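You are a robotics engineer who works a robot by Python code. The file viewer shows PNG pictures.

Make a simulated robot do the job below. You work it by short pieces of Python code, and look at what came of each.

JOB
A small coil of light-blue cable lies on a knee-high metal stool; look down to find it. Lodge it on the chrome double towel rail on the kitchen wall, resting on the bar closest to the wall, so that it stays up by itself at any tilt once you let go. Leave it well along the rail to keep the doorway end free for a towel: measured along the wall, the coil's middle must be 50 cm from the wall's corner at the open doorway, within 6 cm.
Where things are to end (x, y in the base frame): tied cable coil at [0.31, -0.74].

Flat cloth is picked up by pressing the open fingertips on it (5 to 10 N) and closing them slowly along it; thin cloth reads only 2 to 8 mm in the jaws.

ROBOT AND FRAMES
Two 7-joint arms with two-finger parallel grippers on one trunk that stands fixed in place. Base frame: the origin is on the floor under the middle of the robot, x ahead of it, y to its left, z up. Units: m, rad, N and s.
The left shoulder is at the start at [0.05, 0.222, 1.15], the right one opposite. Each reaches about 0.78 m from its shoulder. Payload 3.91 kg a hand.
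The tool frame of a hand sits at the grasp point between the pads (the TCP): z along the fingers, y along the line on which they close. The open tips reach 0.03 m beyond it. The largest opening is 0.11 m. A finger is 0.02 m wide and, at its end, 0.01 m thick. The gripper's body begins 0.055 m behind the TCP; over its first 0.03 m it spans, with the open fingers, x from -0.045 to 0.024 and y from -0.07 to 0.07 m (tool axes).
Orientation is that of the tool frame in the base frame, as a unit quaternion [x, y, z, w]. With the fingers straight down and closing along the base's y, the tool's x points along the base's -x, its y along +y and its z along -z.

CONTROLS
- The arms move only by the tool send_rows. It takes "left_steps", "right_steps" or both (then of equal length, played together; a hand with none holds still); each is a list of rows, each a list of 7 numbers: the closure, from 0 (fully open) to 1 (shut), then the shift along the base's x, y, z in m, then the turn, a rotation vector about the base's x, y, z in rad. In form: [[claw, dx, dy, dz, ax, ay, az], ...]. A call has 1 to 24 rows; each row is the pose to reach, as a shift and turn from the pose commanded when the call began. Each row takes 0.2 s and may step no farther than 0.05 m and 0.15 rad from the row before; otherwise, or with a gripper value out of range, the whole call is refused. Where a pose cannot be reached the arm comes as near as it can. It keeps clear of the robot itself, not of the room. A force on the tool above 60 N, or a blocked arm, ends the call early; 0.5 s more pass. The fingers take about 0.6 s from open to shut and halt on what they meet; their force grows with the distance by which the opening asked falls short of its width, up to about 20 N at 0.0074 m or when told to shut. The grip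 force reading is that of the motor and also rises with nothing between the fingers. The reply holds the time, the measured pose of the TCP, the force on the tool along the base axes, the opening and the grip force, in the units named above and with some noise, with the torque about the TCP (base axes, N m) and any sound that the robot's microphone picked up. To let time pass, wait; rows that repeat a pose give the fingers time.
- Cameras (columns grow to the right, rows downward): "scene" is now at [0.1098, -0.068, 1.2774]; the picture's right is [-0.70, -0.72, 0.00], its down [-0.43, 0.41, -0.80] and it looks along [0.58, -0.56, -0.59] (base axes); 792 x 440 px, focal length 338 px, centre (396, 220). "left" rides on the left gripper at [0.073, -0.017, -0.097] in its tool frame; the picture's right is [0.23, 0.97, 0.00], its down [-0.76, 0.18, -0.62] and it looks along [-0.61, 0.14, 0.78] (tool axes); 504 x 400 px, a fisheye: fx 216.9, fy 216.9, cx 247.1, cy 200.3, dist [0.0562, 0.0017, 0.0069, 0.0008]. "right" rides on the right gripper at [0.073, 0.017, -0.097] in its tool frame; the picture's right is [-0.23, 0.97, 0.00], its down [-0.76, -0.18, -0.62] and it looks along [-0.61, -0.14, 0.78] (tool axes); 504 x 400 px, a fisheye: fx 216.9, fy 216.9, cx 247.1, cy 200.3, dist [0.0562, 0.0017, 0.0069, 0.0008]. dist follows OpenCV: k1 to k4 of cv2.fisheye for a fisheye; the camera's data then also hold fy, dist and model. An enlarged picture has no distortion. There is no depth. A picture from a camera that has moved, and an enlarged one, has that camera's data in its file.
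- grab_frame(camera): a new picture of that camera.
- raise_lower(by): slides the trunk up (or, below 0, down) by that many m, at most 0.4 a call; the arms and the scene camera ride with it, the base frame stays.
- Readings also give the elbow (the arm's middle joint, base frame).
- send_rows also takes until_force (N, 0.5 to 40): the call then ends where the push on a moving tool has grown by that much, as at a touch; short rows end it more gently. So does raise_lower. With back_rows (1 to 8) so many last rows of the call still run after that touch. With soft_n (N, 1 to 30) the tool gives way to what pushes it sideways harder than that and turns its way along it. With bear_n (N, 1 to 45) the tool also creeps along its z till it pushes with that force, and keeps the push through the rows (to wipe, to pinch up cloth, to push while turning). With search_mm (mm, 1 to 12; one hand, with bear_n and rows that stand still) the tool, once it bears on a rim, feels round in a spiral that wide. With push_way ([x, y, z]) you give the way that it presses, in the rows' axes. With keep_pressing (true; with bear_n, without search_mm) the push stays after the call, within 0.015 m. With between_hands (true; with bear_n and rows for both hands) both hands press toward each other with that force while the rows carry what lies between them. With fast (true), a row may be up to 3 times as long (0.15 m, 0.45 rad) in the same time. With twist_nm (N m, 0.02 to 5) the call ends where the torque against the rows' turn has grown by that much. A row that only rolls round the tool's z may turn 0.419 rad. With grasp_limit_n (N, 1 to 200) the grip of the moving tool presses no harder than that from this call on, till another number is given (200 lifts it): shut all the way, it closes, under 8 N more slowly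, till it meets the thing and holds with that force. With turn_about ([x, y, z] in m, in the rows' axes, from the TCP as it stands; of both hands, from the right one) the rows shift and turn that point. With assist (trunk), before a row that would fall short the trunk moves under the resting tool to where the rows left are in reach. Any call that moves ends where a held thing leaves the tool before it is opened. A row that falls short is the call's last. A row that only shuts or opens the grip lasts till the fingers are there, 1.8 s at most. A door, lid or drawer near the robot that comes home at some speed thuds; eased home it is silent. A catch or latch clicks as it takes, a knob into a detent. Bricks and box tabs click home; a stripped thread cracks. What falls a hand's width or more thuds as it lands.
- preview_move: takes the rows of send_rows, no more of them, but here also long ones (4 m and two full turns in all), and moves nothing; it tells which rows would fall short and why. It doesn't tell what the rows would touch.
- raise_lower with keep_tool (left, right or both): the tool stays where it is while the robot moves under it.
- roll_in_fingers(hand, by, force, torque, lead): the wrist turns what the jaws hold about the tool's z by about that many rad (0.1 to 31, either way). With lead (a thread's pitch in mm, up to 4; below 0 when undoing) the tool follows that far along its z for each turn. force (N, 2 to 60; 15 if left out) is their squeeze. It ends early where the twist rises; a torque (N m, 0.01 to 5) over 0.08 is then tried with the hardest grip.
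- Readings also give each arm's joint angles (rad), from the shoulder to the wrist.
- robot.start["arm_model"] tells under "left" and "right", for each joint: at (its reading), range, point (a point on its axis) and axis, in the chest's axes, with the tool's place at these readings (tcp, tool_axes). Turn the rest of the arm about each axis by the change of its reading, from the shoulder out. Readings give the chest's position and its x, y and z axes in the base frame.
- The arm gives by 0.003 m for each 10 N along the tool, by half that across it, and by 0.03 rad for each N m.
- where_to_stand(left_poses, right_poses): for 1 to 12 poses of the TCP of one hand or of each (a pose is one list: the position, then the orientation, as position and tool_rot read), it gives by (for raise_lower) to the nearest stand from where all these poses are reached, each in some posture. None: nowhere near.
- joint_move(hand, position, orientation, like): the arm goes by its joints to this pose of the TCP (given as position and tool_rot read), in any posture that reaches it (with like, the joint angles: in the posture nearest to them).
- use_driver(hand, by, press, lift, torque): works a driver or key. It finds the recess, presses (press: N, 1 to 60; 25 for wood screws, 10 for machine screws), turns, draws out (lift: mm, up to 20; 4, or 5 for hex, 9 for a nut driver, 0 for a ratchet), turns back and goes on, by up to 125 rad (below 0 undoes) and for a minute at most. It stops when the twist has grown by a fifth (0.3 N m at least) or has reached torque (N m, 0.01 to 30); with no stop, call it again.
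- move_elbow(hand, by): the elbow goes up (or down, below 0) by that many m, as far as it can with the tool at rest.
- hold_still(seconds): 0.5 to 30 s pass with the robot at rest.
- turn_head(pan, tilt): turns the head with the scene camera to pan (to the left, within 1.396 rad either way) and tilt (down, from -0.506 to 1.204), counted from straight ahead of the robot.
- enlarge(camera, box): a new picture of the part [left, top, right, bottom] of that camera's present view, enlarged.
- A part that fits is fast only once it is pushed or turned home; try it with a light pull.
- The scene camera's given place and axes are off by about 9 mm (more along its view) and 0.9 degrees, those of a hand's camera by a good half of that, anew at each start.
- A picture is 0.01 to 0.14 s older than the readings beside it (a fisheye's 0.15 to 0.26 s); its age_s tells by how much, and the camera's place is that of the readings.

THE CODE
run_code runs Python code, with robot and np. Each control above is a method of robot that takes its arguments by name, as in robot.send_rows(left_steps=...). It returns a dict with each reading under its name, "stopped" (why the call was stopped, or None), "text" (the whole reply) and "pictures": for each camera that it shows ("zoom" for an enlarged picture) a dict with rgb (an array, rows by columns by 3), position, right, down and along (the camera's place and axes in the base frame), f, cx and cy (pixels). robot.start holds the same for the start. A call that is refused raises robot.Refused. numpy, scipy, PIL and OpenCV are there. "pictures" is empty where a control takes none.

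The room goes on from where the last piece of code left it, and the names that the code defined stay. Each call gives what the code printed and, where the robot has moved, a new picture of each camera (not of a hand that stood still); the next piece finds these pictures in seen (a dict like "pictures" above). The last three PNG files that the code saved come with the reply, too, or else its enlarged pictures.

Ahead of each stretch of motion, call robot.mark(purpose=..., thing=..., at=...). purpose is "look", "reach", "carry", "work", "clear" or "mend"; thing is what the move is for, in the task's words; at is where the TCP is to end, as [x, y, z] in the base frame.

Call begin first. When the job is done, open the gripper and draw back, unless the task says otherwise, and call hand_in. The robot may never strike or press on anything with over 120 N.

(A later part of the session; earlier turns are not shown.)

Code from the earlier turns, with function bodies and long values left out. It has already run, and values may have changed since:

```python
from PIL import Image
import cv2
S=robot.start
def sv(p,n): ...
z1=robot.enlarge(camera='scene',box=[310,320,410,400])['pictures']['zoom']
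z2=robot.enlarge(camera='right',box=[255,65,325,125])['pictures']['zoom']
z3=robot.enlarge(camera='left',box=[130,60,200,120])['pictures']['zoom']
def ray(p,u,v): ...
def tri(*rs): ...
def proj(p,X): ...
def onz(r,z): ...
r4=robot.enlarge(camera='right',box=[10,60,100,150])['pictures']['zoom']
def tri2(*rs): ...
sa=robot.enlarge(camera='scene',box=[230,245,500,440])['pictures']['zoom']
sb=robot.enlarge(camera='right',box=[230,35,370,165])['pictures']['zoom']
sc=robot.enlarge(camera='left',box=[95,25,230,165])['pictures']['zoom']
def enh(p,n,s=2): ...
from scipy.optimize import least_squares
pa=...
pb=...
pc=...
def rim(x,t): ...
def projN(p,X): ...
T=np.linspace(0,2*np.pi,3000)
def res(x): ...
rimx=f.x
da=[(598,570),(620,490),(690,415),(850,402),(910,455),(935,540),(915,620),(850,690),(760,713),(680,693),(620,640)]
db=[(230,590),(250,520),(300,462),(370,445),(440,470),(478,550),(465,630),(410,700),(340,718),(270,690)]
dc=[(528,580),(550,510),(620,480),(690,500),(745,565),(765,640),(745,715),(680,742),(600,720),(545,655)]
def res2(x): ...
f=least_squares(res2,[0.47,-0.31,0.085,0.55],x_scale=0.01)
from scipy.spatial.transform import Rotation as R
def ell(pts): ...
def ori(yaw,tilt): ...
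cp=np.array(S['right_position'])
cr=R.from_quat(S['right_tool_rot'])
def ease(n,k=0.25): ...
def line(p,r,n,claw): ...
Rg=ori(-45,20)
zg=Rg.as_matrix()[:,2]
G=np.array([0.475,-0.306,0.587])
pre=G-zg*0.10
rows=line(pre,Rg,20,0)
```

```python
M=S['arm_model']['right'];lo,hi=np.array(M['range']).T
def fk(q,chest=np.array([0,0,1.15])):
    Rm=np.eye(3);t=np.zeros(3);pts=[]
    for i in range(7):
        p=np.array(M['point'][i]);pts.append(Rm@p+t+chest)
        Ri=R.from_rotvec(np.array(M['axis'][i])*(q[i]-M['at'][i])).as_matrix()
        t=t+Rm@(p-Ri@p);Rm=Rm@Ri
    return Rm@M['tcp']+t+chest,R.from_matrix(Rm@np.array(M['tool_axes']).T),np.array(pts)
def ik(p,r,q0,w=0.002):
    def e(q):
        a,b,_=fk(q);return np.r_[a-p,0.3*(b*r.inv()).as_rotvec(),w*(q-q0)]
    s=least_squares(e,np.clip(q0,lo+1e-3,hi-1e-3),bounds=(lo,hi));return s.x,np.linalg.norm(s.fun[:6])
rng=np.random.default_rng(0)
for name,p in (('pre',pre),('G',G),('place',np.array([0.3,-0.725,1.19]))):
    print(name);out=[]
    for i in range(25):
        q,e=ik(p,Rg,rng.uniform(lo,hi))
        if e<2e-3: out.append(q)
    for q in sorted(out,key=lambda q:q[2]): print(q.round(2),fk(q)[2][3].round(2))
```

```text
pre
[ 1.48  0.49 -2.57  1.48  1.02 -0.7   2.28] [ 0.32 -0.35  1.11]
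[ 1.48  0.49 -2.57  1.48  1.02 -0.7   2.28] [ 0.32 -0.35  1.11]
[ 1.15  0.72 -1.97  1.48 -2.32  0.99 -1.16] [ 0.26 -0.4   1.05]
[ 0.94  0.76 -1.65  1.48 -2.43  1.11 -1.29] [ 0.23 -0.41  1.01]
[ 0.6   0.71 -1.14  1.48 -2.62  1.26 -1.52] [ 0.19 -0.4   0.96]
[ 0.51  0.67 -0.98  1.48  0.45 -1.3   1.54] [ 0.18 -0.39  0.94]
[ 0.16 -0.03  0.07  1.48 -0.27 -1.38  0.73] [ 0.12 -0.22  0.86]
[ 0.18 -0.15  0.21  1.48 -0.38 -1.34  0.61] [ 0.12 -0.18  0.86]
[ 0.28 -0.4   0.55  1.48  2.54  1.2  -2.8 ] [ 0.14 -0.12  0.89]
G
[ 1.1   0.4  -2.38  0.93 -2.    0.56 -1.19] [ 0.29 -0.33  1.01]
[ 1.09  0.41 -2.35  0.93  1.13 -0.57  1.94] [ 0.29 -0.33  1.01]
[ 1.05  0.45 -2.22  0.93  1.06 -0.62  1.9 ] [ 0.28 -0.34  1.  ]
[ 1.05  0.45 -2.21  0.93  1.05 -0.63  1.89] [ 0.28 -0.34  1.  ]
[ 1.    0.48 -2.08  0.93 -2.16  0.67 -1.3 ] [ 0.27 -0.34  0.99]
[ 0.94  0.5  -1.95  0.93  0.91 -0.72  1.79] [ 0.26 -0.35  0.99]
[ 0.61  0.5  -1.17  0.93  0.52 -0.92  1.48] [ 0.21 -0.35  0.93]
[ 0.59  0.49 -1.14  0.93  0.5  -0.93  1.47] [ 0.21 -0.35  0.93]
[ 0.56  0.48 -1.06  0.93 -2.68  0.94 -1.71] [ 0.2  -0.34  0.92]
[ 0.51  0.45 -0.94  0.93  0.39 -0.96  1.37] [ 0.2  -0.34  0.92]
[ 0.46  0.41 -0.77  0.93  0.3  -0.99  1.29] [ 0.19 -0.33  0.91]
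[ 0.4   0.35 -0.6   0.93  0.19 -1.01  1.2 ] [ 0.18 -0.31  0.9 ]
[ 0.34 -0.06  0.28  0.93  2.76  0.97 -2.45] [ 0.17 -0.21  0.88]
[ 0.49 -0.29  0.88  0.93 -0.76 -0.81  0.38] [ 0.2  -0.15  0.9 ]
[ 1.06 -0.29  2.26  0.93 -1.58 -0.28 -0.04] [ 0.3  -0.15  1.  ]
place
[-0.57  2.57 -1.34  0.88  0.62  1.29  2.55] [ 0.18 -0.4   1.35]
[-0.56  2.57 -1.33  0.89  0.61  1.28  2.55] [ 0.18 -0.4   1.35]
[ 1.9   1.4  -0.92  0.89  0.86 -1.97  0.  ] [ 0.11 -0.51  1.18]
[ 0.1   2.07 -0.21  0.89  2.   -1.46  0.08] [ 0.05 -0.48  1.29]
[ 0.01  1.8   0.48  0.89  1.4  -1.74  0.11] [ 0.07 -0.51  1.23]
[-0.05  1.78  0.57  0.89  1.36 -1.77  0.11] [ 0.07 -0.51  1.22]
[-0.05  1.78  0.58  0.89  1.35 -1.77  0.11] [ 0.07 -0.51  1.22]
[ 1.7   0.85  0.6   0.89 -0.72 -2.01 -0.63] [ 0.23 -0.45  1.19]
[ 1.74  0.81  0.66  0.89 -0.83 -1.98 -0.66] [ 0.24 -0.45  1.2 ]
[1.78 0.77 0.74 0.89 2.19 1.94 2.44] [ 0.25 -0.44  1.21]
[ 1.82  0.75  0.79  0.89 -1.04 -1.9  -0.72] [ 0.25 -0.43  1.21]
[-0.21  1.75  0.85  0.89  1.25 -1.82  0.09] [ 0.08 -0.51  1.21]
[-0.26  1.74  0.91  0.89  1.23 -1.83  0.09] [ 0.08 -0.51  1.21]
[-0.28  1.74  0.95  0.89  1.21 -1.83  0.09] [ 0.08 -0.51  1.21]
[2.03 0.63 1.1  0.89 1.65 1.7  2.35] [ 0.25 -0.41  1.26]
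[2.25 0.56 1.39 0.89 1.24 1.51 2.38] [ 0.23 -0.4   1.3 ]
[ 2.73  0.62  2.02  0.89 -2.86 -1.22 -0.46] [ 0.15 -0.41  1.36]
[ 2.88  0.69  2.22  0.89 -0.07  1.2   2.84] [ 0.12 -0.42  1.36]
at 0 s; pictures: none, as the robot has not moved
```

```python
q0=np.array(S['right_joint angles'])
nW=np.array([0.714,-0.700,0]);tW=np.array([-0.700,-0.714,0])
tp=np.array([[0,.06,.03],[0,-.06,.03],[-.045,.07,-.06],[-.045,-.07,-.06],[.024,.07,-.06],[.024,-.07,-.06],[.095,.017,-.097]])
def clear(q):
    p,r,pts=fk(q);X=np.r_[p+r.apply(tp),[p]]
    d=np.hypot(X@nW-0.685,X[:,2]-1.118).min()-0.009
    A=np.array([pts[3]+(pts[5]-pts[3])*s for s in np.linspace(0,1,6)]+[pts[5]+(p-pts[5])*s for s in (.3,.6)])
    d=min(d,np.hypot(A@nW-0.685,A[:,2]-1.118).min()-0.06)
    RR=rim(rimx,T[::30])
    db=min(np.linalg.norm(X[:,None]-RR,axis=2).min(),np.linalg.norm(A[:,None]-RR,axis=2).min()-0.05)
    return d,0.815-(X@nW).max(),db
def sim(qa,qb,v=False):
    a=fk(qa)[0];b=fk(qb)[0];o=[]
    for s in np.linspace(0,1,21):
        q=qa+(qb-qa)*s;p,r,pts=fk(q);u=np.clip((p-a)@(b-a)/((b-a)@(b-a)),0,1)
        o.append([np.linalg.norm(p-a-u*(b-a)),*clear(q)])
        if v:print(round(s,2),p.round(2),r.as_matrix()[:,2].round(2),pts[3].round(2),np.round(o[-1],3))
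    o=np.array(o);return o[:,0].max().round(3),o[:,1:].min(0).round(3)
for p in (pre,G-zg*0.2,G-zg*0.3,G-zg*0.4,np.array([0.3,-0.3,1.0])):
    for flip in (0,1):
        r=Rg*R.from_rotvec([0,0,np.pi*flip])
        for seed in ([0.6,.7,-1.1,1.48,.5,-1.26,1.6],[.2,.2,-.2,1.48,0,-1.38,.9],[.2,-.2,.3,1.48,2.7,1.3,-2.6]):
            seed=np.array(seed)
            if flip: seed[6]=(seed[6]+2*np.pi)%(2*np.pi)-np.pi
            q,e=ik(p,r,seed);print(p.round(2),flip,q.round(2),round(e,4),sim(q0,q))
q,e=ik(pre,Rg,np.array([0.6,.7,-1.1,1.48,.5,-1.26,1.6]));sim(q0,q,True)
```

```text
[ 0.45 -0.28  0.68] 0 [ 0.58  0.7  -1.11  1.48  0.51 -1.27  1.6 ] 0.0 (np.float64(0.357), array([-0.008,  0.058,  0.064]))
[ 0.45 -0.28  0.68] 0 [ 0.17  0.2  -0.19  1.48 -0.06 -1.42  0.97] 0.0 (np.float64(0.316), array([-0.046, -0.062,  0.064]))
[ 0.45 -0.28  0.68] 0 [ 0.19 -0.21  0.29  1.48  2.71  1.31 -2.6 ] 0.0 (np.float64(0.174), array([-0.053,  0.039,  0.064]))
[ 0.45 -0.28  0.68] 1 [ 0.58  0.7  -1.11  1.48  0.51 -1.27 -1.54] 0.0 (np.float64(0.357), array([-0.008,  0.051,  0.079]))
[ 0.45 -0.28  0.68] 1 [ 0.17  0.2  -0.19  1.48 -0.06 -1.42 -2.18] 0.0 (np.float64(0.316), array([-0.046, -0.046,  0.083]))
[ 0.45 -0.28  0.68] 1 [ 0.19 -0.21  0.29  1.48  2.71  1.31  0.54] 0.0 (np.float64(0.174), array([-0.053,  0.046,  0.076]))
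[ 0.43 -0.26  0.77] 0 [ 0.64  0.81 -1.06  1.85  0.59 -1.56  1.69] 0.0 (np.float64(0.324), array([0.043, 0.117, 0.096]))
[ 0.43 -0.26  0.77] 0 [ 0.15  0.2  -0.19  1.85 -0.07 -1.76  0.95] 0.0 (np.float64(0.278), array([-0.029, -0.026,  0.096]))
[ 0.43 -0.26  0.77] 0 [ 0.16 -0.31  0.21  1.85  2.63  1.61 -2.69] 0.0 (np.float64(0.152), array([-0.02 ,  0.078,  0.096]))
[ 0.43 -0.26  0.77] 1 [ 0.64  0.81 -1.06  1.85  0.59 -1.56 -1.45] 0.0 (np.float64(0.324), array([0.03 , 0.101, 0.101]))
[ 0.43 -0.26  0.77] 1 [ 0.15  0.2  -0.19  1.85 -0.07 -1.76 -2.19] 0.0 (np.float64(0.278), array([-0.029, -0.008,  0.101]))
[ 0.43 -0.26  0.77] 1 [ 0.16 -0.31  0.21  1.85  2.63  1.61  0.45] 0.0 (np.float64(0.152), array([-0.02 ,  0.089,  0.101]))
[ 0.4  -0.23  0.87] 0 [ 0.75  0.82 -0.99  2.1   0.73 -1.85  1.78] 0.0 (np.float64(0.35), array([0.1  , 0.119, 0.146]))
[ 0.4  -0.23  0.87] 0 [ 0.21 -0.21  0.    2.1  -0.51 -2.01  0.51] 0.0001 (np.float64(0.253), array([-0.006, -0.008,  0.133]))
[ 0.4  -0.23  0.87] 0 [ 0.22 -0.37  0.1   2.1   2.49  1.91 -2.78] 0.0 (np.float64(0.132), array([0.   , 0.117, 0.146]))
[ 0.4  -0.23  0.87] 1 [ 0.75  0.82 -0.99  2.1   0.73 -1.85 -1.37] 0.0 (np.float64(0.35), array([0.112, 0.104, 0.146]))
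[ 0.4  -0.23  0.87] 1 [ 0.21 -0.21  0.    2.1  -0.51 -2.01 -2.63] 0.0001 (np.float64(0.253), array([-0.006,  0.019,  0.133]))
[ 0.4  -0.23  0.87] 1 [ 0.22 -0.37  0.1   2.1   2.49  1.91  0.36] 0.0 (np.float64(0.132), array([-0.002,  0.123,  0.146]))
[ 0.38 -0.21  0.96] 0 [ 1.14  0.83 -1.12  2.25  1.09 -2.01  2.01] 0.0 (np.float64(0.396), array([0.135, 0.132, 0.208]))
[ 0.38 -0.21  0.96] 0 [ 0.24 -0.4  -0.04  2.26 -0.79 -2.01  0.32] 0.0494 (np.float64(0.228), array([0.02 , 0.022, 0.156]))
[ 0.38 -0.21  0.96] 0 [ 0.24 -0.4  -0.04  2.26  2.35  2.01 -2.82] 0.0493 (np.float64(0.125), array([0.042, 0.143, 0.156]))
[ 0.38 -0.21  0.96] 1 [ 1.14  0.83 -1.12  2.25  1.09 -2.01 -1.14] 0.0 (np.float64(0.396), array([0.138, 0.114, 0.208]))
[ 0.38 -0.21  0.96] 1 [ 0.24 -0.4  -0.04  2.26 -0.79 -2.01 -2.82] 0.0494 (np.float64(0.228), array([0.009, 0.047, 0.156]))
[ 0.38 -0.21  0.96] 1 [ 0.24 -0.4  -0.04  2.26  2.35  2.01  0.32] 0.0493 (np.float64(0.126), array([0.027, 0.14 , 0.156]))
[ 0.3 -0.3  1. ] 0 [ 0.98  1.29 -0.79  2.51  1.32 -1.94  1.86] 0.0091 (np.float64(0.46), array([0.079, 0.12 , 0.256]))
[ 0.3 -0.3  1. ] 0 [ 0.83  1.24 -0.62  2.51  1.29 -2.01  1.83] 0.0091 (np.float64(0.445), array([0.067, 0.112, 0.256]))
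[ 0.3 -0.3  1. ] 0 [ 0.16 -0.4   0.1   2.51  2.31  2.01 -3.  ] 0.0873 (np.float64(0.11), array([0.038, 0.153, 0.152]))
[ 0.3 -0.3  1. ] 1 [ 0.98  1.29 -0.79  2.51  1.32 -1.94 -1.29] 0.0091 (np.float64(0.46), array([0.105, 0.104, 0.256]))
[ 0.3 -0.3  1. ] 1 [ 0.83  1.24 -0.62  2.51  1.29 -2.01 -1.31] 0.0091 (np.float64(0.445), array([0.093, 0.096, 0.256]))
[ 0.3 -0.3  1. ] 1 [ 0.29 -0.4   0.29  2.51  2.32  2.01 -0.12] 0.0762 (np.float64(0.091), array([0.025, 0.148, 0.154]))
0.0 [ 0.33 -0.45  1.37] [ 0. -0. -1.] [ 0.17 -0.25  1.42] [0.    0.233 0.184 0.63 ]
0.05 [ 0.33 -0.51  1.34] [-0.05 -0.15 -0.99] [ 0.2  -0.26  1.41] [0.067 0.202 0.149 0.607]
0.1 [ 0.31 -0.57  1.32] [-0.13 -0.3  -0.94] [ 0.22 -0.28  1.39] [0.129 0.173 0.126 0.593]
0.15 [ 0.29 -0.62  1.32] [-0.25 -0.46 -0.85] [ 0.24 -0.29  1.37] [0.183 0.151 0.115 0.591]
0.2 [ 0.25 -0.66  1.33] [-0.39 -0.59 -0.71] [ 0.26 -0.29  1.35] [0.227 0.152 0.112 0.57 ]
0.25 [ 0.23 -0.69  1.36] [-0.51 -0.7  -0.5 ] [ 0.28 -0.3   1.33] [0.26  0.176 0.114 0.548]
0.3 [ 0.21 -0.7   1.4 ] [-0.59 -0.76 -0.25] [ 0.29 -0.31  1.3 ] [0.28  0.216 0.118 0.526]
0.35 [ 0.21 -0.7   1.45] [-0.62 -0.78  0.04] [ 0.3  -0.32  1.28] [0.288 0.225 0.121 0.502]
0.4 [ 0.22 -0.68  1.51] [-0.58 -0.75  0.33] [ 0.31 -0.33  1.25] [0.285 0.205 0.12  0.478]
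0.45 [ 0.27 -0.65  1.55] [-0.45 -0.67  0.59] [ 0.32 -0.33  1.22] [0.273 0.185 0.115 0.452]
0.5 [ 0.33 -0.6   1.58] [-0.25 -0.55  0.8 ] [ 0.32 -0.34  1.19] [0.258 0.166 0.105 0.426]
0.55 [ 0.41 -0.54  1.59] [ 0.01 -0.41  0.91] [ 0.32 -0.35  1.17] [0.248 0.15  0.093 0.4  ]
0.6 [ 0.49 -0.49  1.56] [ 0.3  -0.27  0.92] [ 0.32 -0.35  1.14] [0.253 0.136 0.082 0.373]
0.65 [ 0.57 -0.43  1.5 ] [ 0.58 -0.13  0.81] [ 0.31 -0.36  1.11] [0.28  0.118 0.068 0.346]
0.7 [ 0.64 -0.37  1.41] [ 0.8  -0.01  0.59] [ 0.3  -0.36  1.08] [0.327 0.101 0.058 0.319]
0.75 [ 0.69 -0.33  1.3 ] [0.95 0.07 0.3 ] [ 0.29 -0.37  1.06] [0.357 0.078 0.061 0.293]
0.8 [ 0.71 -0.29  1.16] [ 0.99  0.11 -0.03] [ 0.28 -0.38  1.03] [ 0.352 -0.008  0.079  0.269]
0.85 [ 0.69 -0.27  1.02] [ 0.93  0.09 -0.36] [ 0.26 -0.38  1.01] [ 0.309 -0.006  0.113  0.248]
0.9 [ 0.64 -0.26  0.89] [ 0.76  0.02 -0.65] [ 0.24 -0.39  0.99] [0.232 0.121 0.157 0.142]
0.95 [ 0.56 -0.26  0.77] [ 0.52 -0.09 -0.85] [ 0.21 -0.39  0.97] [0.125 0.202 0.213 0.074]
1.0 [ 0.45 -0.28  0.68] [ 0.24 -0.24 -0.94] [ 0.19 -0.4   0.96] [0.    0.255 0.273 0.064]
at 0 s; pictures: none, as the robot has not moved
```

```python
from scipy.interpolate import CubicSpline
def oriF(yaw,tilt): return ori(yaw,tilt)*R.from_rotvec([0,0,np.pi])
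def bez(ps,s):
    ps=[np.array(p,float) for p in ps]
    while len(ps)>1: ps=[a+(b-a)*s for a,b in zip(ps,ps[1:])]
    return ps[0]
def curve(ctrl,r,n,claw,k=0.25):
    ps=[cp]+list(ctrl);u=np.linspace(0,1,200);X=np.array([bez(ps,s) for s in u])
    L=np.r_[0,np.cumsum(np.linalg.norm(np.diff(X,axis=0),axis=1))];L/=L[-1]
    rv=(r*cr.inv()).as_rotvec()
    return [[claw,*map(float,bez(ps,np.interp(s,L,u))-cp),*map(float,rv*s)] for s in ease(n,k)]
def row(p,r,claw=0): return line(p,r,2,claw)[-1]
for tilt in (22,28):
    Rg=oriF(-44,tilt);zg=Rg.as_matrix()[:,2];pre=G+np.array([-0.02,0.02,0.10])
    for via in ([0.39,-0.37,1.03],[0.52,-0.33,1.1],[0.3,-0.55,1.0],[0.4,-0.47,0.95]):
        rows=curve([via,pre],Rg,21,0)
        print(tilt,via,robot.preview_move(right_steps=rows+[row(G,Rg)])['text'])
```

```text
22 [0.39, -0.37, 1.03] right hand would fall short: row 8, 9, 10, 11, 12, 13, 14, 15, 16, 17, 18, 19, 20, 21, 22 (row 8: the arm would meet the robot's body; short by 0.045 m and 0.14 rad; another posture of the arm reaches the last pose; with assist the robot looks for a place from which the rows are in reach)
22 [0.52, -0.33, 1.1] right hand would fall short: row 12, 13, 14, 15, 16, 17, 18, 19, 20, 21, 22 (row 12: the arm would meet the robot's body; short by 0.028 m and 0.087 rad; another posture of the arm reaches the last pose; with assist the robot looks for a place from which the rows are in reach)
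22 [0.3, -0.55, 1.0] right hand would fall short: row 19, 20, 21 (row 19: joint 2, 3 at its end (1 is at the shoulder); short by 0.011 m and 0.035 rad; another posture of the arm reaches the last pose; with assist the robot looks for a place from which the rows are in reach)
22 [0.4, -0.47, 0.95] right hand would fall short: row 19, 20, 21 (row 19: joint 2, 3 at its end (1 is at the shoulder); short by 0.011 m and 0.035 rad; another posture of the arm reaches the last pose; with assist the robot looks for a place from which the rows are in reach)
28 [0.39, -0.37, 1.03] right hand would fall short: row 7, 8, 9, 10, 11, 12, 13, 14, 15, 16, 17, 18, 19, 20, 21, 22 (row 7: the arm would meet the robot's body; short by 0.017 m and 0.052 rad; another posture of the arm reaches the last pose; with assist the robot looks for a place from which the rows are in reach)
28 [0.52, -0.33, 1.1] right hand would fall short: row 11, 12, 13, 14, 15, 16, 17, 18, 19, 20, 21, 22 (row 11: the arm would meet the robot's body; short by 0.015 m and 0.052 rad; another posture of the arm reaches the last pose; with assist the robot looks for a place from which the rows are in reach)
28 [0.3, -0.55, 1.0] right hand would fall short: row 17, 18, 19, 20, 21 (row 17: joint 2, 3 at its end (1 is at the shoulder); short by 0.028 m and 0.087 rad; another posture of the arm reaches the last pose; with assist the robot looks for a place from which the rows are in reach)
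28 [0.4, -0.47, 0.95] right hand would fall short: row 14, 15, 16, 17, 18, 19, 20, 21, 22 (row 14: the arm would meet the other arm; short by 0.007 m and 0.017 rad; another posture of the arm reaches the last pose; with assist the robot looks for a place from which the rows are in reach)
at 0 s; pictures: scene
```

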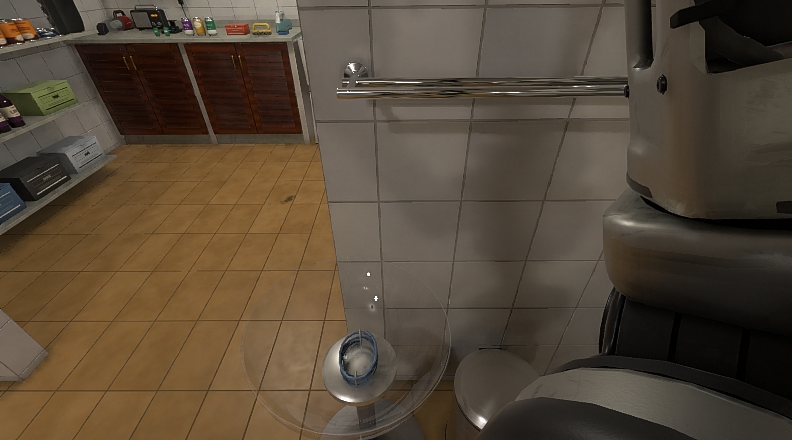

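```python
Cc=np.array([0.477,-0.310,0.568])
for fl,tilt in ((0,8),(0,14),(0,20),(1,20),(1,24)):
    Rg=(oriF if fl else ori)(-44,tilt);zg=Rg.as_matrix()[:,2];G=Cc-zg*0.018;pre=G+np.array([0.0,-0.01,0.10])
    for p in (G,pre,np.array([0.30,-0.725,1.19])):
        q,e=ik(p,Rg,np.array([1.3 if p[2]<1 else 2.7,-0.2,2.5,1.0,0.8,0.8,-0.3 if fl else 2.6]));print('   ',q.round(2),round(e,4),fk(q)[2][3].round(2),np.round(clear(q),3))
    for via in ([0.33,-0.50,1.0],[0.38,-0.45,0.95]):
        rows=curve([via,pre],Rg,21,0)
        print(fl,tilt,via,robot.preview_move(right_steps=rows+[row(G,Rg)])['text'][:150])
```

```text
[ 1.1  -0.21  2.28  0.9   1.57  0.52  3.  ] 0.0145 [ 0.31 -0.18  1.  ] [0.28  0.228 0.114]
    [ 1.49 -0.19  2.57  1.26  1.29  0.46  2.93] 0.0 [ 0.34 -0.18  1.11] [0.203 0.216 0.125]
    [2.49 0.82 2.01 0.37 0.38 1.67 2.73] 0.0002 [ 0.17 -0.45  1.3 ] [0.049 0.057 0.533]
0 8 [0.33, -0.5, 1.0] right hand would fall short: row 22 (row 22: joint 7 at its end (1 is at the shoulder); short by 0.045 m and 0.0 rad; another posture of the arm reach
0 8 [0.38, -0.45, 0.95] right hand would fall short: row 22 (row 22: joint 7 at its end (1 is at the shoulder); short by 0.045 m and 0.0 rad; another posture of the arm reach
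    [ 1.1  -0.24  2.31  0.93  1.56  0.38  3.  ] 0.0071 [ 0.3  -0.17  1.  ] [0.291 0.234 0.108]
    [ 1.49 -0.24  2.57  1.33  1.51  0.34  2.75] 0.0001 [ 0.34 -0.16  1.11] [0.22  0.225 0.113]
    [2.59 0.68 1.94 0.69 0.41 1.43 2.66] 0.0001 [ 0.17 -0.42  1.33] [0.052 0.064 0.534]
0 14 [0.33, -0.5, 1.0] right hand would fall short: row 22 (row 22: joint 7 at its end (1 is at the shoulder); short by 0.02 m and 0.0 rad; another posture of the arm reache
0 14 [0.38, -0.45, 0.95] right hand would fall short: row 22 (row 22: joint 7 at its end (1 is at the shoulder); short by 0.013 m and 0.017 rad; another posture of the arm rea
    [ 1.1  -0.26  2.38  0.95  1.54  0.22  3.  ] 0.001 [ 0.3  -0.16  1.01] [0.301 0.242 0.091]
    [ 1.41 -0.38  2.41  1.39  1.9   0.35  2.55] 0.0001 [ 0.33 -0.12  1.09] [0.248 0.234 0.104]
    [2.66 0.6  1.92 0.89 0.45 1.25 2.6 ] 0.0 [ 0.17 -0.41  1.36] [0.055 0.071 0.536]
0 20 [0.33, -0.5, 1.0] every row is in reach
0 20 [0.38, -0.45, 0.95] every row is in reach
    [ 1.15 -0.19  2.57  0.94  1.22  0.13  0.01] 0.0 [ 0.31 -0.18  1.02] [0.285 0.207 0.096]
    [ 1.39 -0.4   2.37  1.39  1.91  0.37 -0.57] 0.0001 [ 0.32 -0.12  1.09] [0.25  0.2   0.108]
    [ 2.68  0.6   1.95  0.89  0.4   1.24 -0.53] 0.0 [ 0.16 -0.41  1.36] [0.055 0.037 0.536]
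1 20 [0.33, -0.5, 1.0] every row is in reach
1 20 [0.38, -0.45, 0.95] every row is in reach
    [ 1.14 -0.21  2.57  0.96  1.5   0.04 -0.26] 0.0005 [ 0.31 -0.17  1.01] [0.294 0.217 0.083]
    [ 1.41 -0.4   2.44  1.42  2.14  0.27 -0.83] 0.0002 [ 0.32 -0.12  1.09] [0.259 0.21  0.105]
    [ 2.72  0.56  1.94  0.99  0.43  1.13 -0.56] 0.0 [ 0.16 -0.4   1.37] [0.057 0.046 0.537]
1 24 [0.33, -0.5, 1.0] every row is in reach
1 24 [0.38, -0.45, 0.95] every row is in reach
at 0 s; pictures: scene
```

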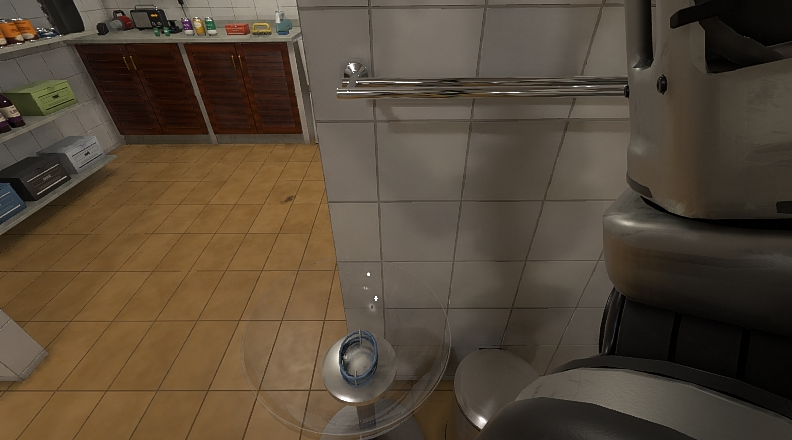

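```python
def simrows(rows,q):
    o=[]
    for rw in rows:
        q,e=ik(cp+rw[1:4],R.from_rotvec(rw[4:])*cr,q);o.append([*clear(q),-e])
    return np.array(o).min(0).round(3),q.round(2)
for tilt in (20,22):
    Rg=ori(-43,tilt);zg=Rg.as_matrix()[:,2];G=Cc-zg*0.018;pre=G+np.array([-0.005,0.0,0.085])
    for via in ([0.36,-0.48,1.0],[0.38,-0.45,0.95]):
        rows=curve([via,pre],Rg,20,0)
        print(tilt,via,simrows(rows,q0),np.linalg.norm(np.diff(np.array(rows)[:,1:4],axis=0),axis=1).max())
        for d in ([0,0,0],[.01,.01,-.01],[-.01,-.01,-.01],[.01,-.01,-.01]):
            print('  ',d,robot.preview_move(right_steps=rows+[row(G+d,Rg),row([0.42,-0.37,0.85],Rg),row([0.27,-0.56,1.2],Rg),row([0.3,-0.725,1.19],Rg)])['text'][:150])
```

```text
20 [0.36, -0.48, 1.0] (array([ 0.044,  0.178,  0.094, -0.   ]), array([ 1.44, -0.31,  2.57,  1.37,  1.98,  0.23,  2.35])) 0.0494236603471824
   [0, 0, 0] right hand would fall short: row 23, 24 (row 23: the arm would meet the other arm; short by 0.411 m and 0.0 rad; another posture of the arm reaches th
   [0.01, 0.01, -0.01] right hand would fall short: row 21, 23, 24 (row 21: joint 7 at its end (1 is at the shoulder); short by 0.019 m and 0.0 rad; another posture of the a
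   [-0.01, -0.01, -0.01] right hand would fall short: row 23, 24 (row 23: the arm would meet the other arm; short by 0.411 m and 0.0 rad; another posture of the arm reaches th
   [0.01, -0.01, -0.01] right hand would fall short: row 21, 23, 24 (row 21: joint 7 at its end (1 is at the shoulder); short by 0.013 m and 0.0 rad; another posture of the a
20 [0.38, -0.45, 0.95] (array([ 0.048,  0.181,  0.094, -0.   ]), array([ 1.44, -0.31,  2.57,  1.37,  1.98,  0.23,  2.35])) 0.049182364069404856
   [0, 0, 0] right hand would fall short: row 23, 24 (row 23: the arm would meet the other arm; short by 0.411 m and 0.0 rad; another posture of the arm reaches th
   [0.01, 0.01, -0.01] right hand would fall short: row 21, 23, 24 (row 21: joint 7 at its end (1 is at the shoulder); short by 0.019 m and 0.0 rad; another posture of the a
   [-0.01, -0.01, -0.01] right hand would fall short: row 23, 24 (row 23: the arm would meet the other arm; short by 0.411 m and 0.0 rad; another posture of the arm reaches th
   [0.01, -0.01, -0.01] right hand would fall short: row 21, 23, 24 (row 21: joint 7 at its end (1 is at the shoulder); short by 0.013 m and 0.0 rad; another posture of the a
22 [0.36, -0.48, 1.0] (array([ 0.045,  0.178,  0.092, -0.   ]), array([ 1.43, -0.33,  2.57,  1.38,  2.17,  0.21,  2.17])) 0.04943883399505562
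   [0, 0, 0] right hand would fall short: row 23, 24 (row 23: the arm would meet the other arm; short by 0.417 m and 0.0 rad; another posture of the arm reaches th
   [0.01, 0.01, -0.01] right hand would fall short: row 21, 23, 24 (row 21: joint 7 at its end (1 is at the shoulder); short by 0.014 m and 0.0 rad; another posture of the a
   [-0.01, -0.01, -0.01] right hand would fall short: row 23, 24 (row 23: the arm would meet the other arm; short by 0.417 m and 0.0 rad; another posture of the arm reaches th
   [0.01, -0.01, -0.01] right hand would fall short: row 21, 23, 24 (row 21: joint 7 at its end (1 is at the shoulder); short by 0.008 m and 0.0 rad; another posture of the a
22 [0.38, -0.45, 0.95] (array([ 0.049,  0.181,  0.092, -0.   ]), array([ 1.43, -0.33,  2.57,  1.38,  2.17,  0.21,  2.17])) 0.04919754426859138
   [0, 0, 0] right hand would fall short: row 23, 24 (row 23: the arm would meet the other arm; short by 0.417 m and 0.0 rad; another posture of the arm reaches th
   [0.01, 0.01, -0.01] right hand would fall short: row 21, 23, 24 (row 21: joint 7 at its end (1 is at the shoulder); short by 0.014 m and 0.0 rad; another posture of the a
   [-0.01, -0.01, -0.01] right hand would fall short: row 23, 24 (row 23: the arm would meet the other arm; short by 0.417 m and 0.0 rad; another posture of the arm reaches th
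   [0.01, -0.01, -0.01] right hand would fall short: row 21, 23, 24 (row 21: joint 7 at its end (1 is at the shoulder); short by 0.008 m and 0.0 rad; another posture of the a
at 0 s; pictures: scene
```

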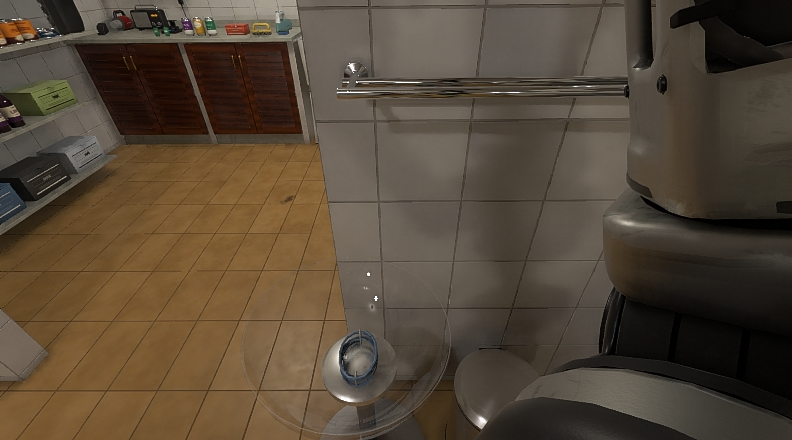

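```python
for yaw in (-40,-37):
    Rg=ori(yaw,20);zg=Rg.as_matrix()[:,2];G=Cc-zg*0.018;pre=G+np.array([-0.005,0.0,0.085])
    rows=curve([[0.36,-0.47,0.98],pre],Rg,20,0)
    for d in ([0,0,0],[.008,.008,-.008],[.008,-.008,-.008]):
        print(yaw,d,robot.preview_move(right_steps=rows+[row(G+d,Rg),row([0.42,-0.41,0.82],Rg),row([0.25,-0.58,1.1],Rg),row([0.3,-0.725,1.19],ori(-44,20))])['text'][:150])
```

```text
-40 [0, 0, 0] every row is in reach
-40 [0.008, 0.008, -0.008] every row is in reach
-40 [0.008, -0.008, -0.008] every row is in reach
-37 [0, 0, 0] every row is in reach
-37 [0.008, 0.008, -0.008] every row is in reach
-37 [0.008, -0.008, -0.008] every row is in reach
at 0 s; pictures: scene
```

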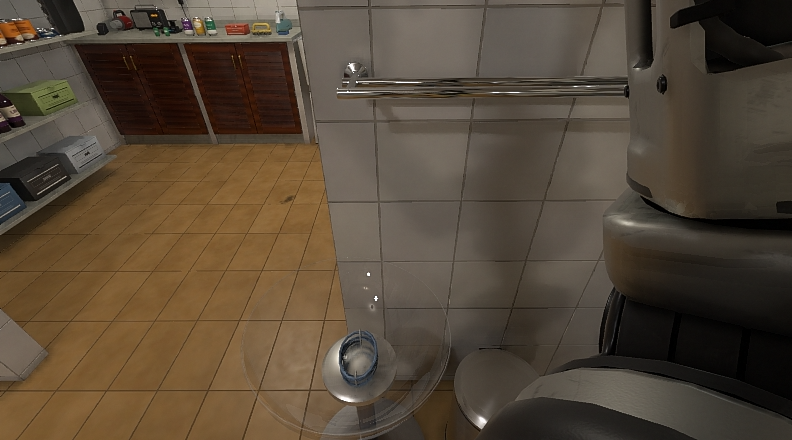

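```python
def go(rows,**k):
    global cp,cr
    r=robot.send_rows(right_steps=rows,**k)
    if r['stopped']: cp=np.array(r['right_position']);cr=R.from_quat(r['right_tool_rot'])
    else: cp=cp+rows[-1][1:4];cr=R.from_rotvec(rows[-1][4:])*cr
    print(r['text']);return r
Rg=ori(-40.5,20);zg=Rg.as_matrix()[:,2];G=Cc-zg*0.018;pre=G+np.array([-0.005,0.0,0.085])
rows=curve([[0.35,-0.46,0.98],pre],Rg,21,0)
t=robot.preview_move(right_steps=rows+[row(G,Rg)])['text'];print(t,simrows(rows,q0))
if t.startswith('every'):
    robot.mark(purpose='reach',thing='coil of light-blue cable',at=G.tolist())
    r=go(rows)
```

```text
every row is in reach (array([ 0.057,  0.183,  0.093, -0.   ]), array([ 1.44, -0.31,  2.57,  1.38,  2.05,  0.24,  2.23]))
time_s: 4.7
left_position: [0.3414, -0.019, 1.2937]
left_tool_rot: [-0.001, 1.0, -0.001, 0.0]
left_force: [-0.6, -1.2, 0.4]
left_wrist_torque: [0.0, 0.03, 0.0]
left_gripper_width: 0.1097
left_grip_force: 0.1
left_joint angles: [2.292, 0.082, -1.365, 1.215, -0.927, 2.007, -1.782]
left_elbow: [0.2724, 0.2273, 1.3492]
right_position: [0.4674, -0.3048, 0.6711]
right_tool_rot: [0.343, 0.923, -0.063, 0.163]
right_force: [0.3, -0.3, 0.2]
right_wrist_torque: [-0.02, 0.01, -0.03]
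right_gripper_width: 0.1098
right_grip_force: 0.1
right_joint angles: [1.435, -0.316, 2.56, 1.375, 2.044, 0.239, 2.25]
right_elbow: [0.3319, -0.1414, 1.0929]
right joints allow a turn about the tool's z of: [0.698, -5.411]
trunk travel left (down, up): [-0.392, 0.091]
chest position: [-0.0, -0.0005, 1.1503]
chest axes: [[1.0, 0.0, 0.0001], [0.0, 1.0, -0.0001], [-0.0001, 0.0001, 1.0]]
head pan, tilt: [-0.773, 0.637]
at 5 s; pictures: scene, right
```

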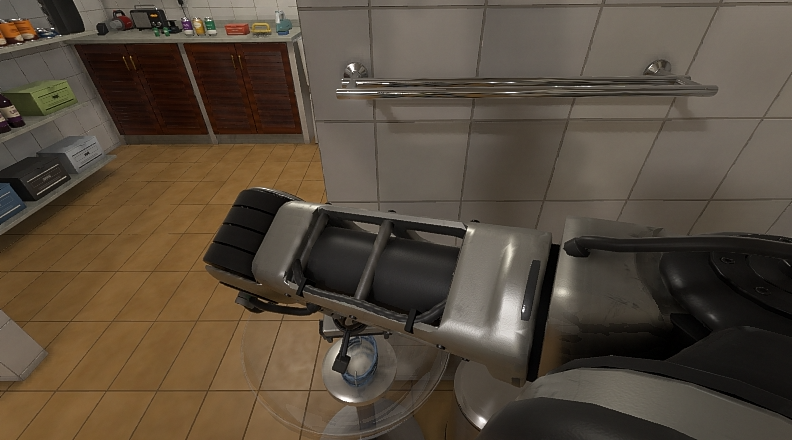

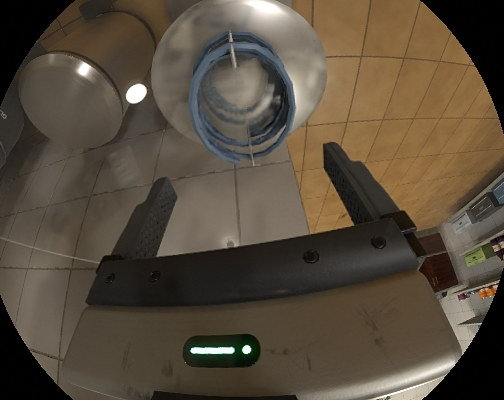

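```python
P1=dict(seen)
h1=robot.enlarge(camera='right',box=[170,20,320,175])['pictures']['zoom']; 
def sv2(p,n,s=2): Image.fromarray(cv2.resize(p['rgb'],None,fx=s,fy=s,interpolation=cv2.INTER_CUBIC)).save(n)
sv2(h1,'z1.png')
r7=robot.enlarge(camera='scene',box=[610,45,740,120])['pictures']['zoom']; sv(r7,'z2.png')
sv2(r4,'z3.png')
print({a:b for a,b in h1.items() if a!='rgb'})
```

```text
{'position': array([ 0.4   , -0.2269,  0.7359]), 'right': array([0.7977, 0.5983, 0.0761]), 'down': array([ 0.2632, -0.4588,  0.8487]), 'along': array([ 0.5426, -0.6569, -0.5234]), 'f': 525.0, 'cx': 258.9, 'cy': 565.3, 'age_s': 0.247}
at 5 s; pictures: z1.png, z2.png, z3.png
```

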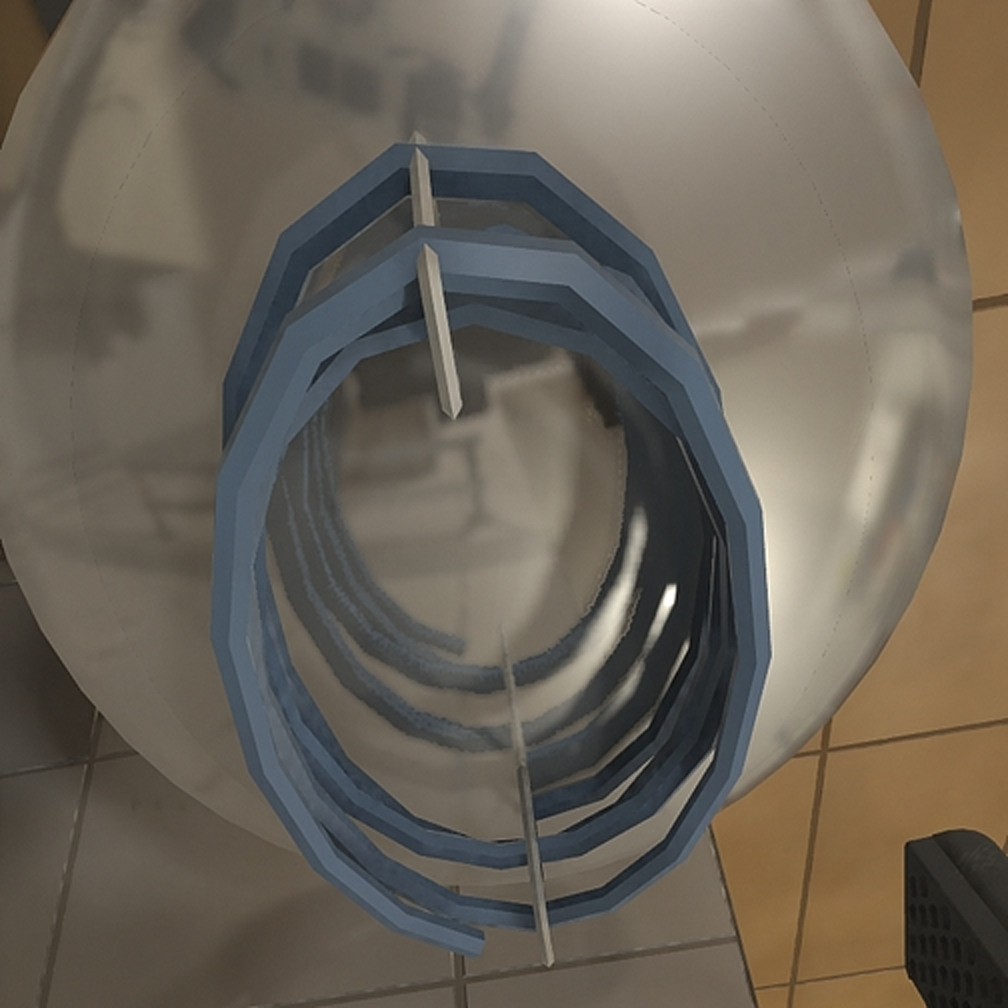

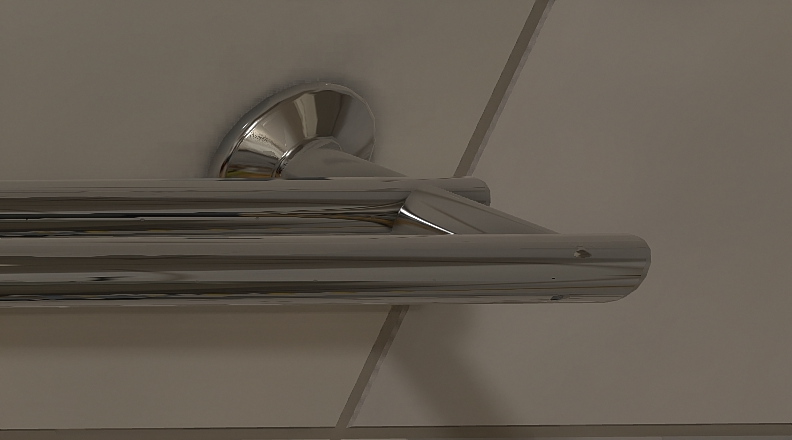

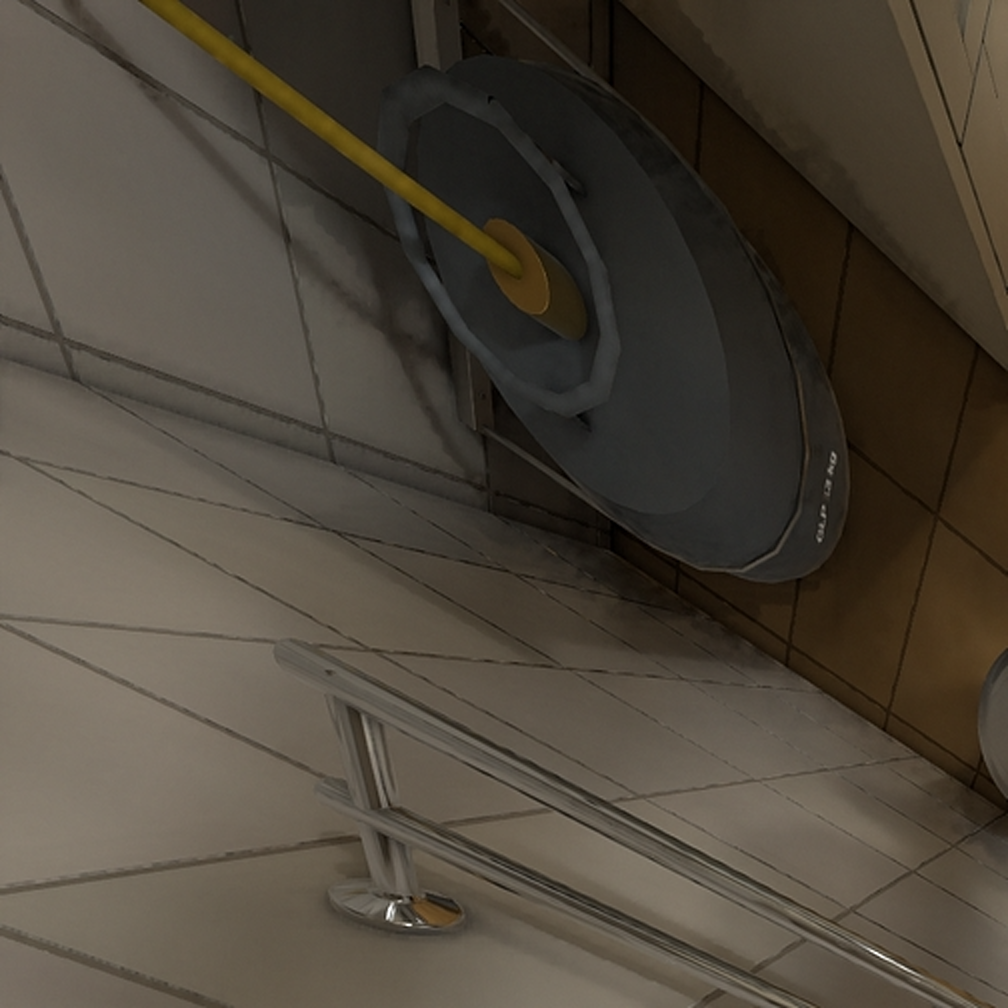

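```python
def h(u,v): return ray(h1,u/2,v/2)
print('far tie top outer',tri(h(549,965),ray(z1,397,46),ray(z3,208,371),ray(z2,171,396)),tri(h(549,965),ray(z2,171,396)))
print('near tie top inner',tri(h(454,416),ray(z1,374,279),ray(z3,326,269),ray(z2,283,236)),tri(h(454,416),ray(z2,283,236)))
print('near tie top outer',tri(h(428,247),ray(z2,299,209)))
print('near tie bottom outer',tri(h(417,148),ray(z1,379,371),ray(z3,364,248)))
print('near tie bottom inner',tri(ray(z2,267,222),ray(z3,338,262)))
top=[(435,258),(575,268),(685,380),(742,510),(752,650),(728,770),(675,850),(600,900),(535,916),(400,915),(320,848),(265,760),(228,640),(240,480),(295,340)]
for z in (0.575,0.58,0.585): print(z,ell([onz(h(*uv),z) for uv in top]),onz(h(549,965),z+.005),onz(h(428,247),z+.005))
print('outer far',tri(ray(r7,635,268),ray(r4,141,327)))
print('inner far',tri(ray(r7,472,205),ray(r4,162,396)))
print('flange far',tri(ray(r7,292,143),ray(r4,198,454)))
```

```text
far tie top outer (array([ 0.521 , -0.3526,  0.5871]), [0.0034, 0.0043, 0.0059, 0.004]) (array([ 0.5182, -0.3552,  0.5877]), [0.0005, 0.0005])
near tie top inner (array([ 0.4451, -0.2774,  0.5861]), [0.0026, 0.0049, 0.0053, 0.0028]) (array([ 0.4435, -0.2792,  0.584 ]), [0.0002, 0.0002])
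near tie top outer (array([ 0.4325, -0.2679,  0.5776]), [0.0004, 0.0004])
near tie bottom outer (array([ 0.4311, -0.2618,  0.5613]), [0.0034, 0.0033, 0.0062])
near tie bottom inner (array([ 0.4474, -0.2794,  0.5339]), [0.0029, 0.0029])
0.575 (array([ 0.4758, -0.3135,  0.0609,  0.0445]), np.float64(-49.5)) [ 0.5249 -0.3618  0.58  ] [ 0.4317 -0.2672  0.58  ]
0.58 (array([ 0.4735, -0.3108,  0.059 ,  0.0432]), np.float64(-49.4)) [ 0.5209 -0.3575  0.585 ] [ 0.4307 -0.266   0.585 ]
0.585 (array([ 0.4711, -0.3081,  0.0571,  0.0418]), np.float64(-49.5)) [ 0.5169 -0.3531  0.59  ] [ 0.4297 -0.2647  0.59  ]
outer far (array([ 0.1458, -0.8222,  1.1267]), [0.0072, 0.0072])
inner far (array([ 0.1909, -0.8644,  1.1274]), [0.0076, 0.0076])
flange far (array([ 0.2441, -0.8822,  1.133 ]), [0.0076, 0.0076])
at 5 s; pictures: none, as the robot has not moved
```

```python
Cc=np.array([0.4745,-0.3112,0.568])
for yaw in (-45,-44,-43,-42):
    Rg=ori(yaw,20);zg=Rg.as_matrix()[:,2];G=Cc-zg*0.0205
    rows=line(G,Rg,6,0)
    t=robot.preview_move(right_steps=rows)['text'];print(yaw,t[:100])
    if t.startswith('every'):
        robot.mark(purpose='reach',thing='coil of light-blue cable',at=G.tolist())
        r=go(rows);print(G);break
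```

```text
-45 every row is in reach
time_s: 6.3
left_position: [0.3417, -0.019, 1.2935]
left_tool_rot: [-0.001, 1.0, -0.001, 0.0]
left_force: [0.1, 1.0, 0.0]
left_wrist_torque: [0.02, 0.01, 0.0]
left_gripper_width: 0.1097
left_grip_force: 0.1
left_joint angles: [2.292, 0.084, -1.365, 1.215, -0.927, 2.007, -1.782]
left_elbow: [0.2724, 0.2273, 1.3492]
right_position: [0.4695, -0.3067, 0.5872]
right_tool_rot: [0.379, 0.909, -0.066, 0.16]
right_force: [0.1, 0.8, 0.7]
right_wrist_torque: [-0.01, -0.02, -0.05]
right_gripper_width: 0.1098
right_grip_force: 0.0
right_joint angles: [1.114, -0.258, 2.402, 0.963, 1.517, 0.206, 3.019]
right_elbow: [0.3068, -0.1613, 1.0082]
right joints allow a turn about the tool's z of: [0.0, -6.109]
trunk travel left (down, up): [-0.392, 0.091]
chest position: [0.0001, -0.0007, 1.15]
chest axes: [[1.0, 0.0, 0.0], [0.0, 1.0, 0.0001], [0.0, -0.0001, 1.0]]
head pan, tilt: [-0.773, 0.637]
[ 0.46954218 -0.30624218  0.5872637 ]
at 6 s; pictures: scene, right
```

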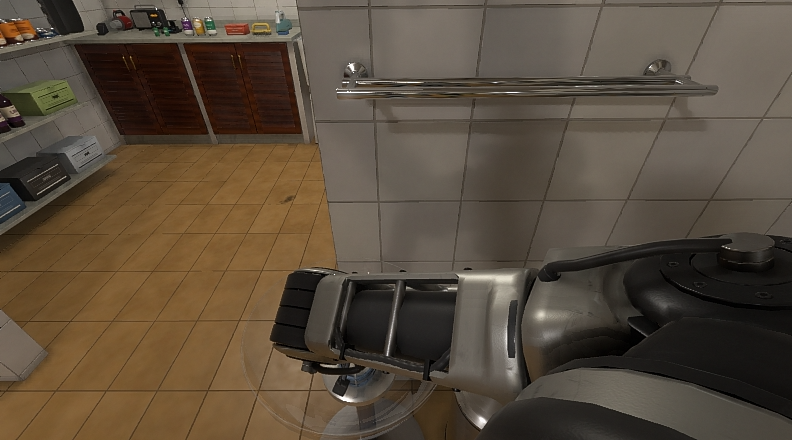

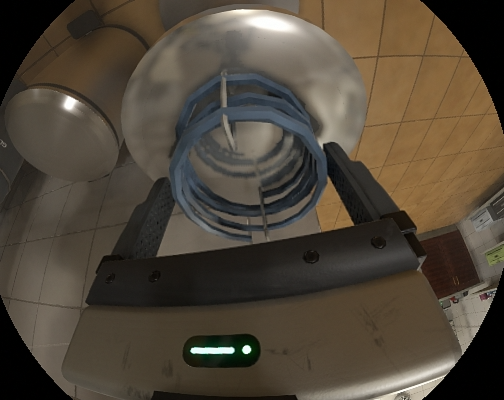

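```python
h2=robot.enlarge(camera='right',box=[145,55,355,255])['pictures']['zoom']; sv2(h2,'z1.png')
for y in (-.055,.055):
    for x in (-.01,.01): print(2*proj(h2,cp+cr.apply([x,y,.03])))
```

```text
[221.95076451 726.73344771]
[173.37521845 638.22028358]
[824.32987106 607.84085707]
[825.89238871 497.69309334]
at 6 s; pictures: z1.png
```

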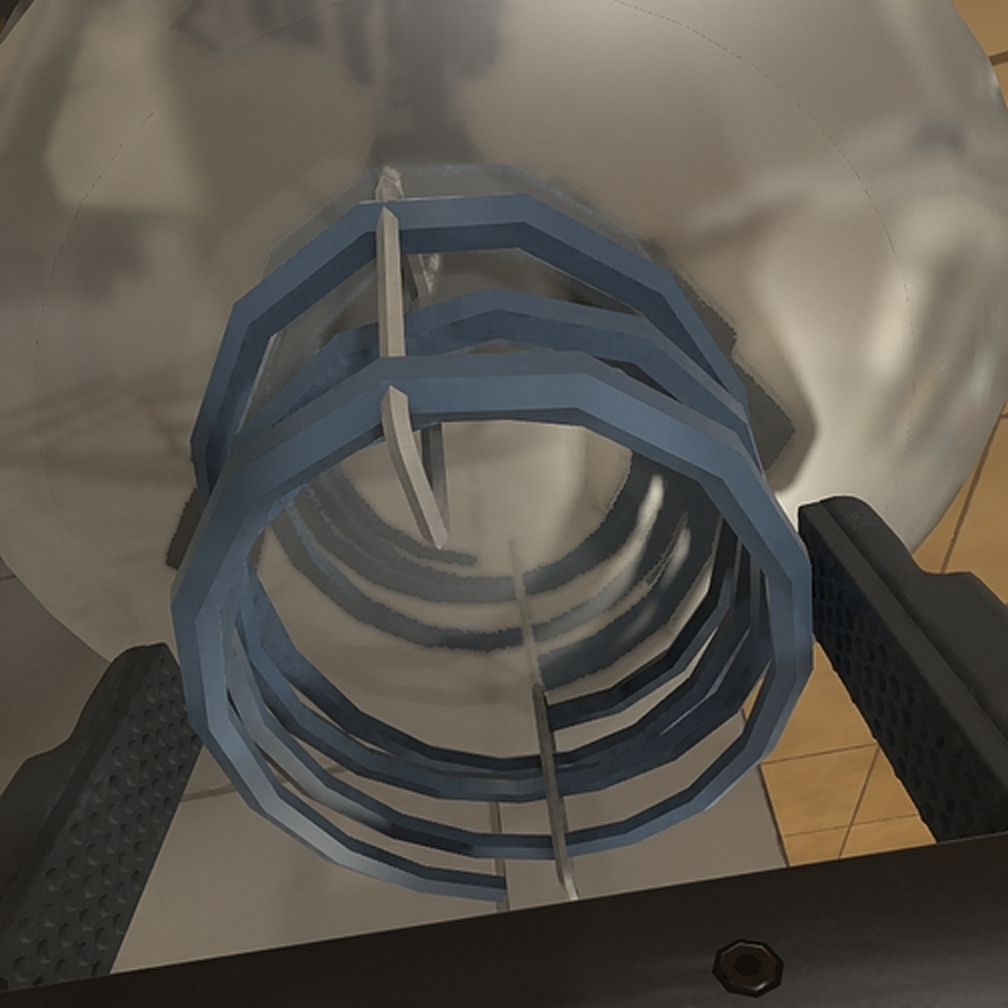

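```python
def g(u,v): return ray(h2,u/2,v/2)
feat={'nti':((454,416),(440,546)),'nto':((428,247),(392,388)),'nbo':((417,148),(387,210)),'fbi':((522,768),(539,688)),'end':((484,942),(504,890))}
F={k:tri(h(*a),g(*b)) for k,(a,b) in feat.items()};print(F)
if 0.574<F['nti'][0][2]<0.6:
    r=go([[1,0,0,0,0,0,0]],grasp_limit_n=12)
```

```text
{'nti': (array([ 0.4427, -0.2774,  0.5885]), [0.0008, 0.0008]), 'nto': (array([ 0.4316, -0.266 ,  0.5839]), [0.0007, 0.0007]), 'nbo': (array([ 0.4314, -0.2661,  0.5524]), [0.001, 0.001]), 'fbi': (array([ 0.5078, -0.3428,  0.5442]), [0.0011, 0.0011]), 'end': (array([ 0.5033, -0.3566,  0.5875]), [0.0006, 0.0006])}
time_s: 7.3
left_position: [0.3415, -0.019, 1.2935]
left_tool_rot: [-0.001, 1.0, -0.001, 0.0]
left_force: [-0.3, 0.2, -0.3]
left_mean force: [0.12, -0.18, -0.09]
left_wrist_torque: [0.04, 0.01, -0.01]
left_gripper_width: 0.1097
left_grip_force: 0.1
left_joint angles: [2.292, 0.082, -1.365, 1.215, -0.927, 2.007, -1.782]
left_elbow: [0.2724, 0.2273, 1.3492]
right_position: [0.4695, -0.3066, 0.5872]
right_tool_rot: [0.379, 0.909, -0.065, 0.161]
right_force: [0.3, -0.1, 1.1]
right_mean force: [-0.07, 0.13, 0.18]
right_wrist_torque: [0.07, -0.05, 0.02]
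right_gripper_width: 0.0894
right_grip_force: 11.9
right_joint angles: [1.115, -0.257, 2.405, 0.963, 1.52, 0.204, 3.014]
right_elbow: [0.3086, -0.1625, 1.0084]
right joints allow a turn about the tool's z of: [0.0, -6.109]
trunk travel left (down, up): [-0.392, 0.091]
chest position: [-0.0, -0.0006, 1.15]
chest axes: [[1.0, 0.0, 0.0001], [0.0, 1.0, 0.0], [-0.0001, 0.0, 1.0]]
head pan, tilt: [-0.773, 0.637]
at 7 s; pictures: scene, right
```

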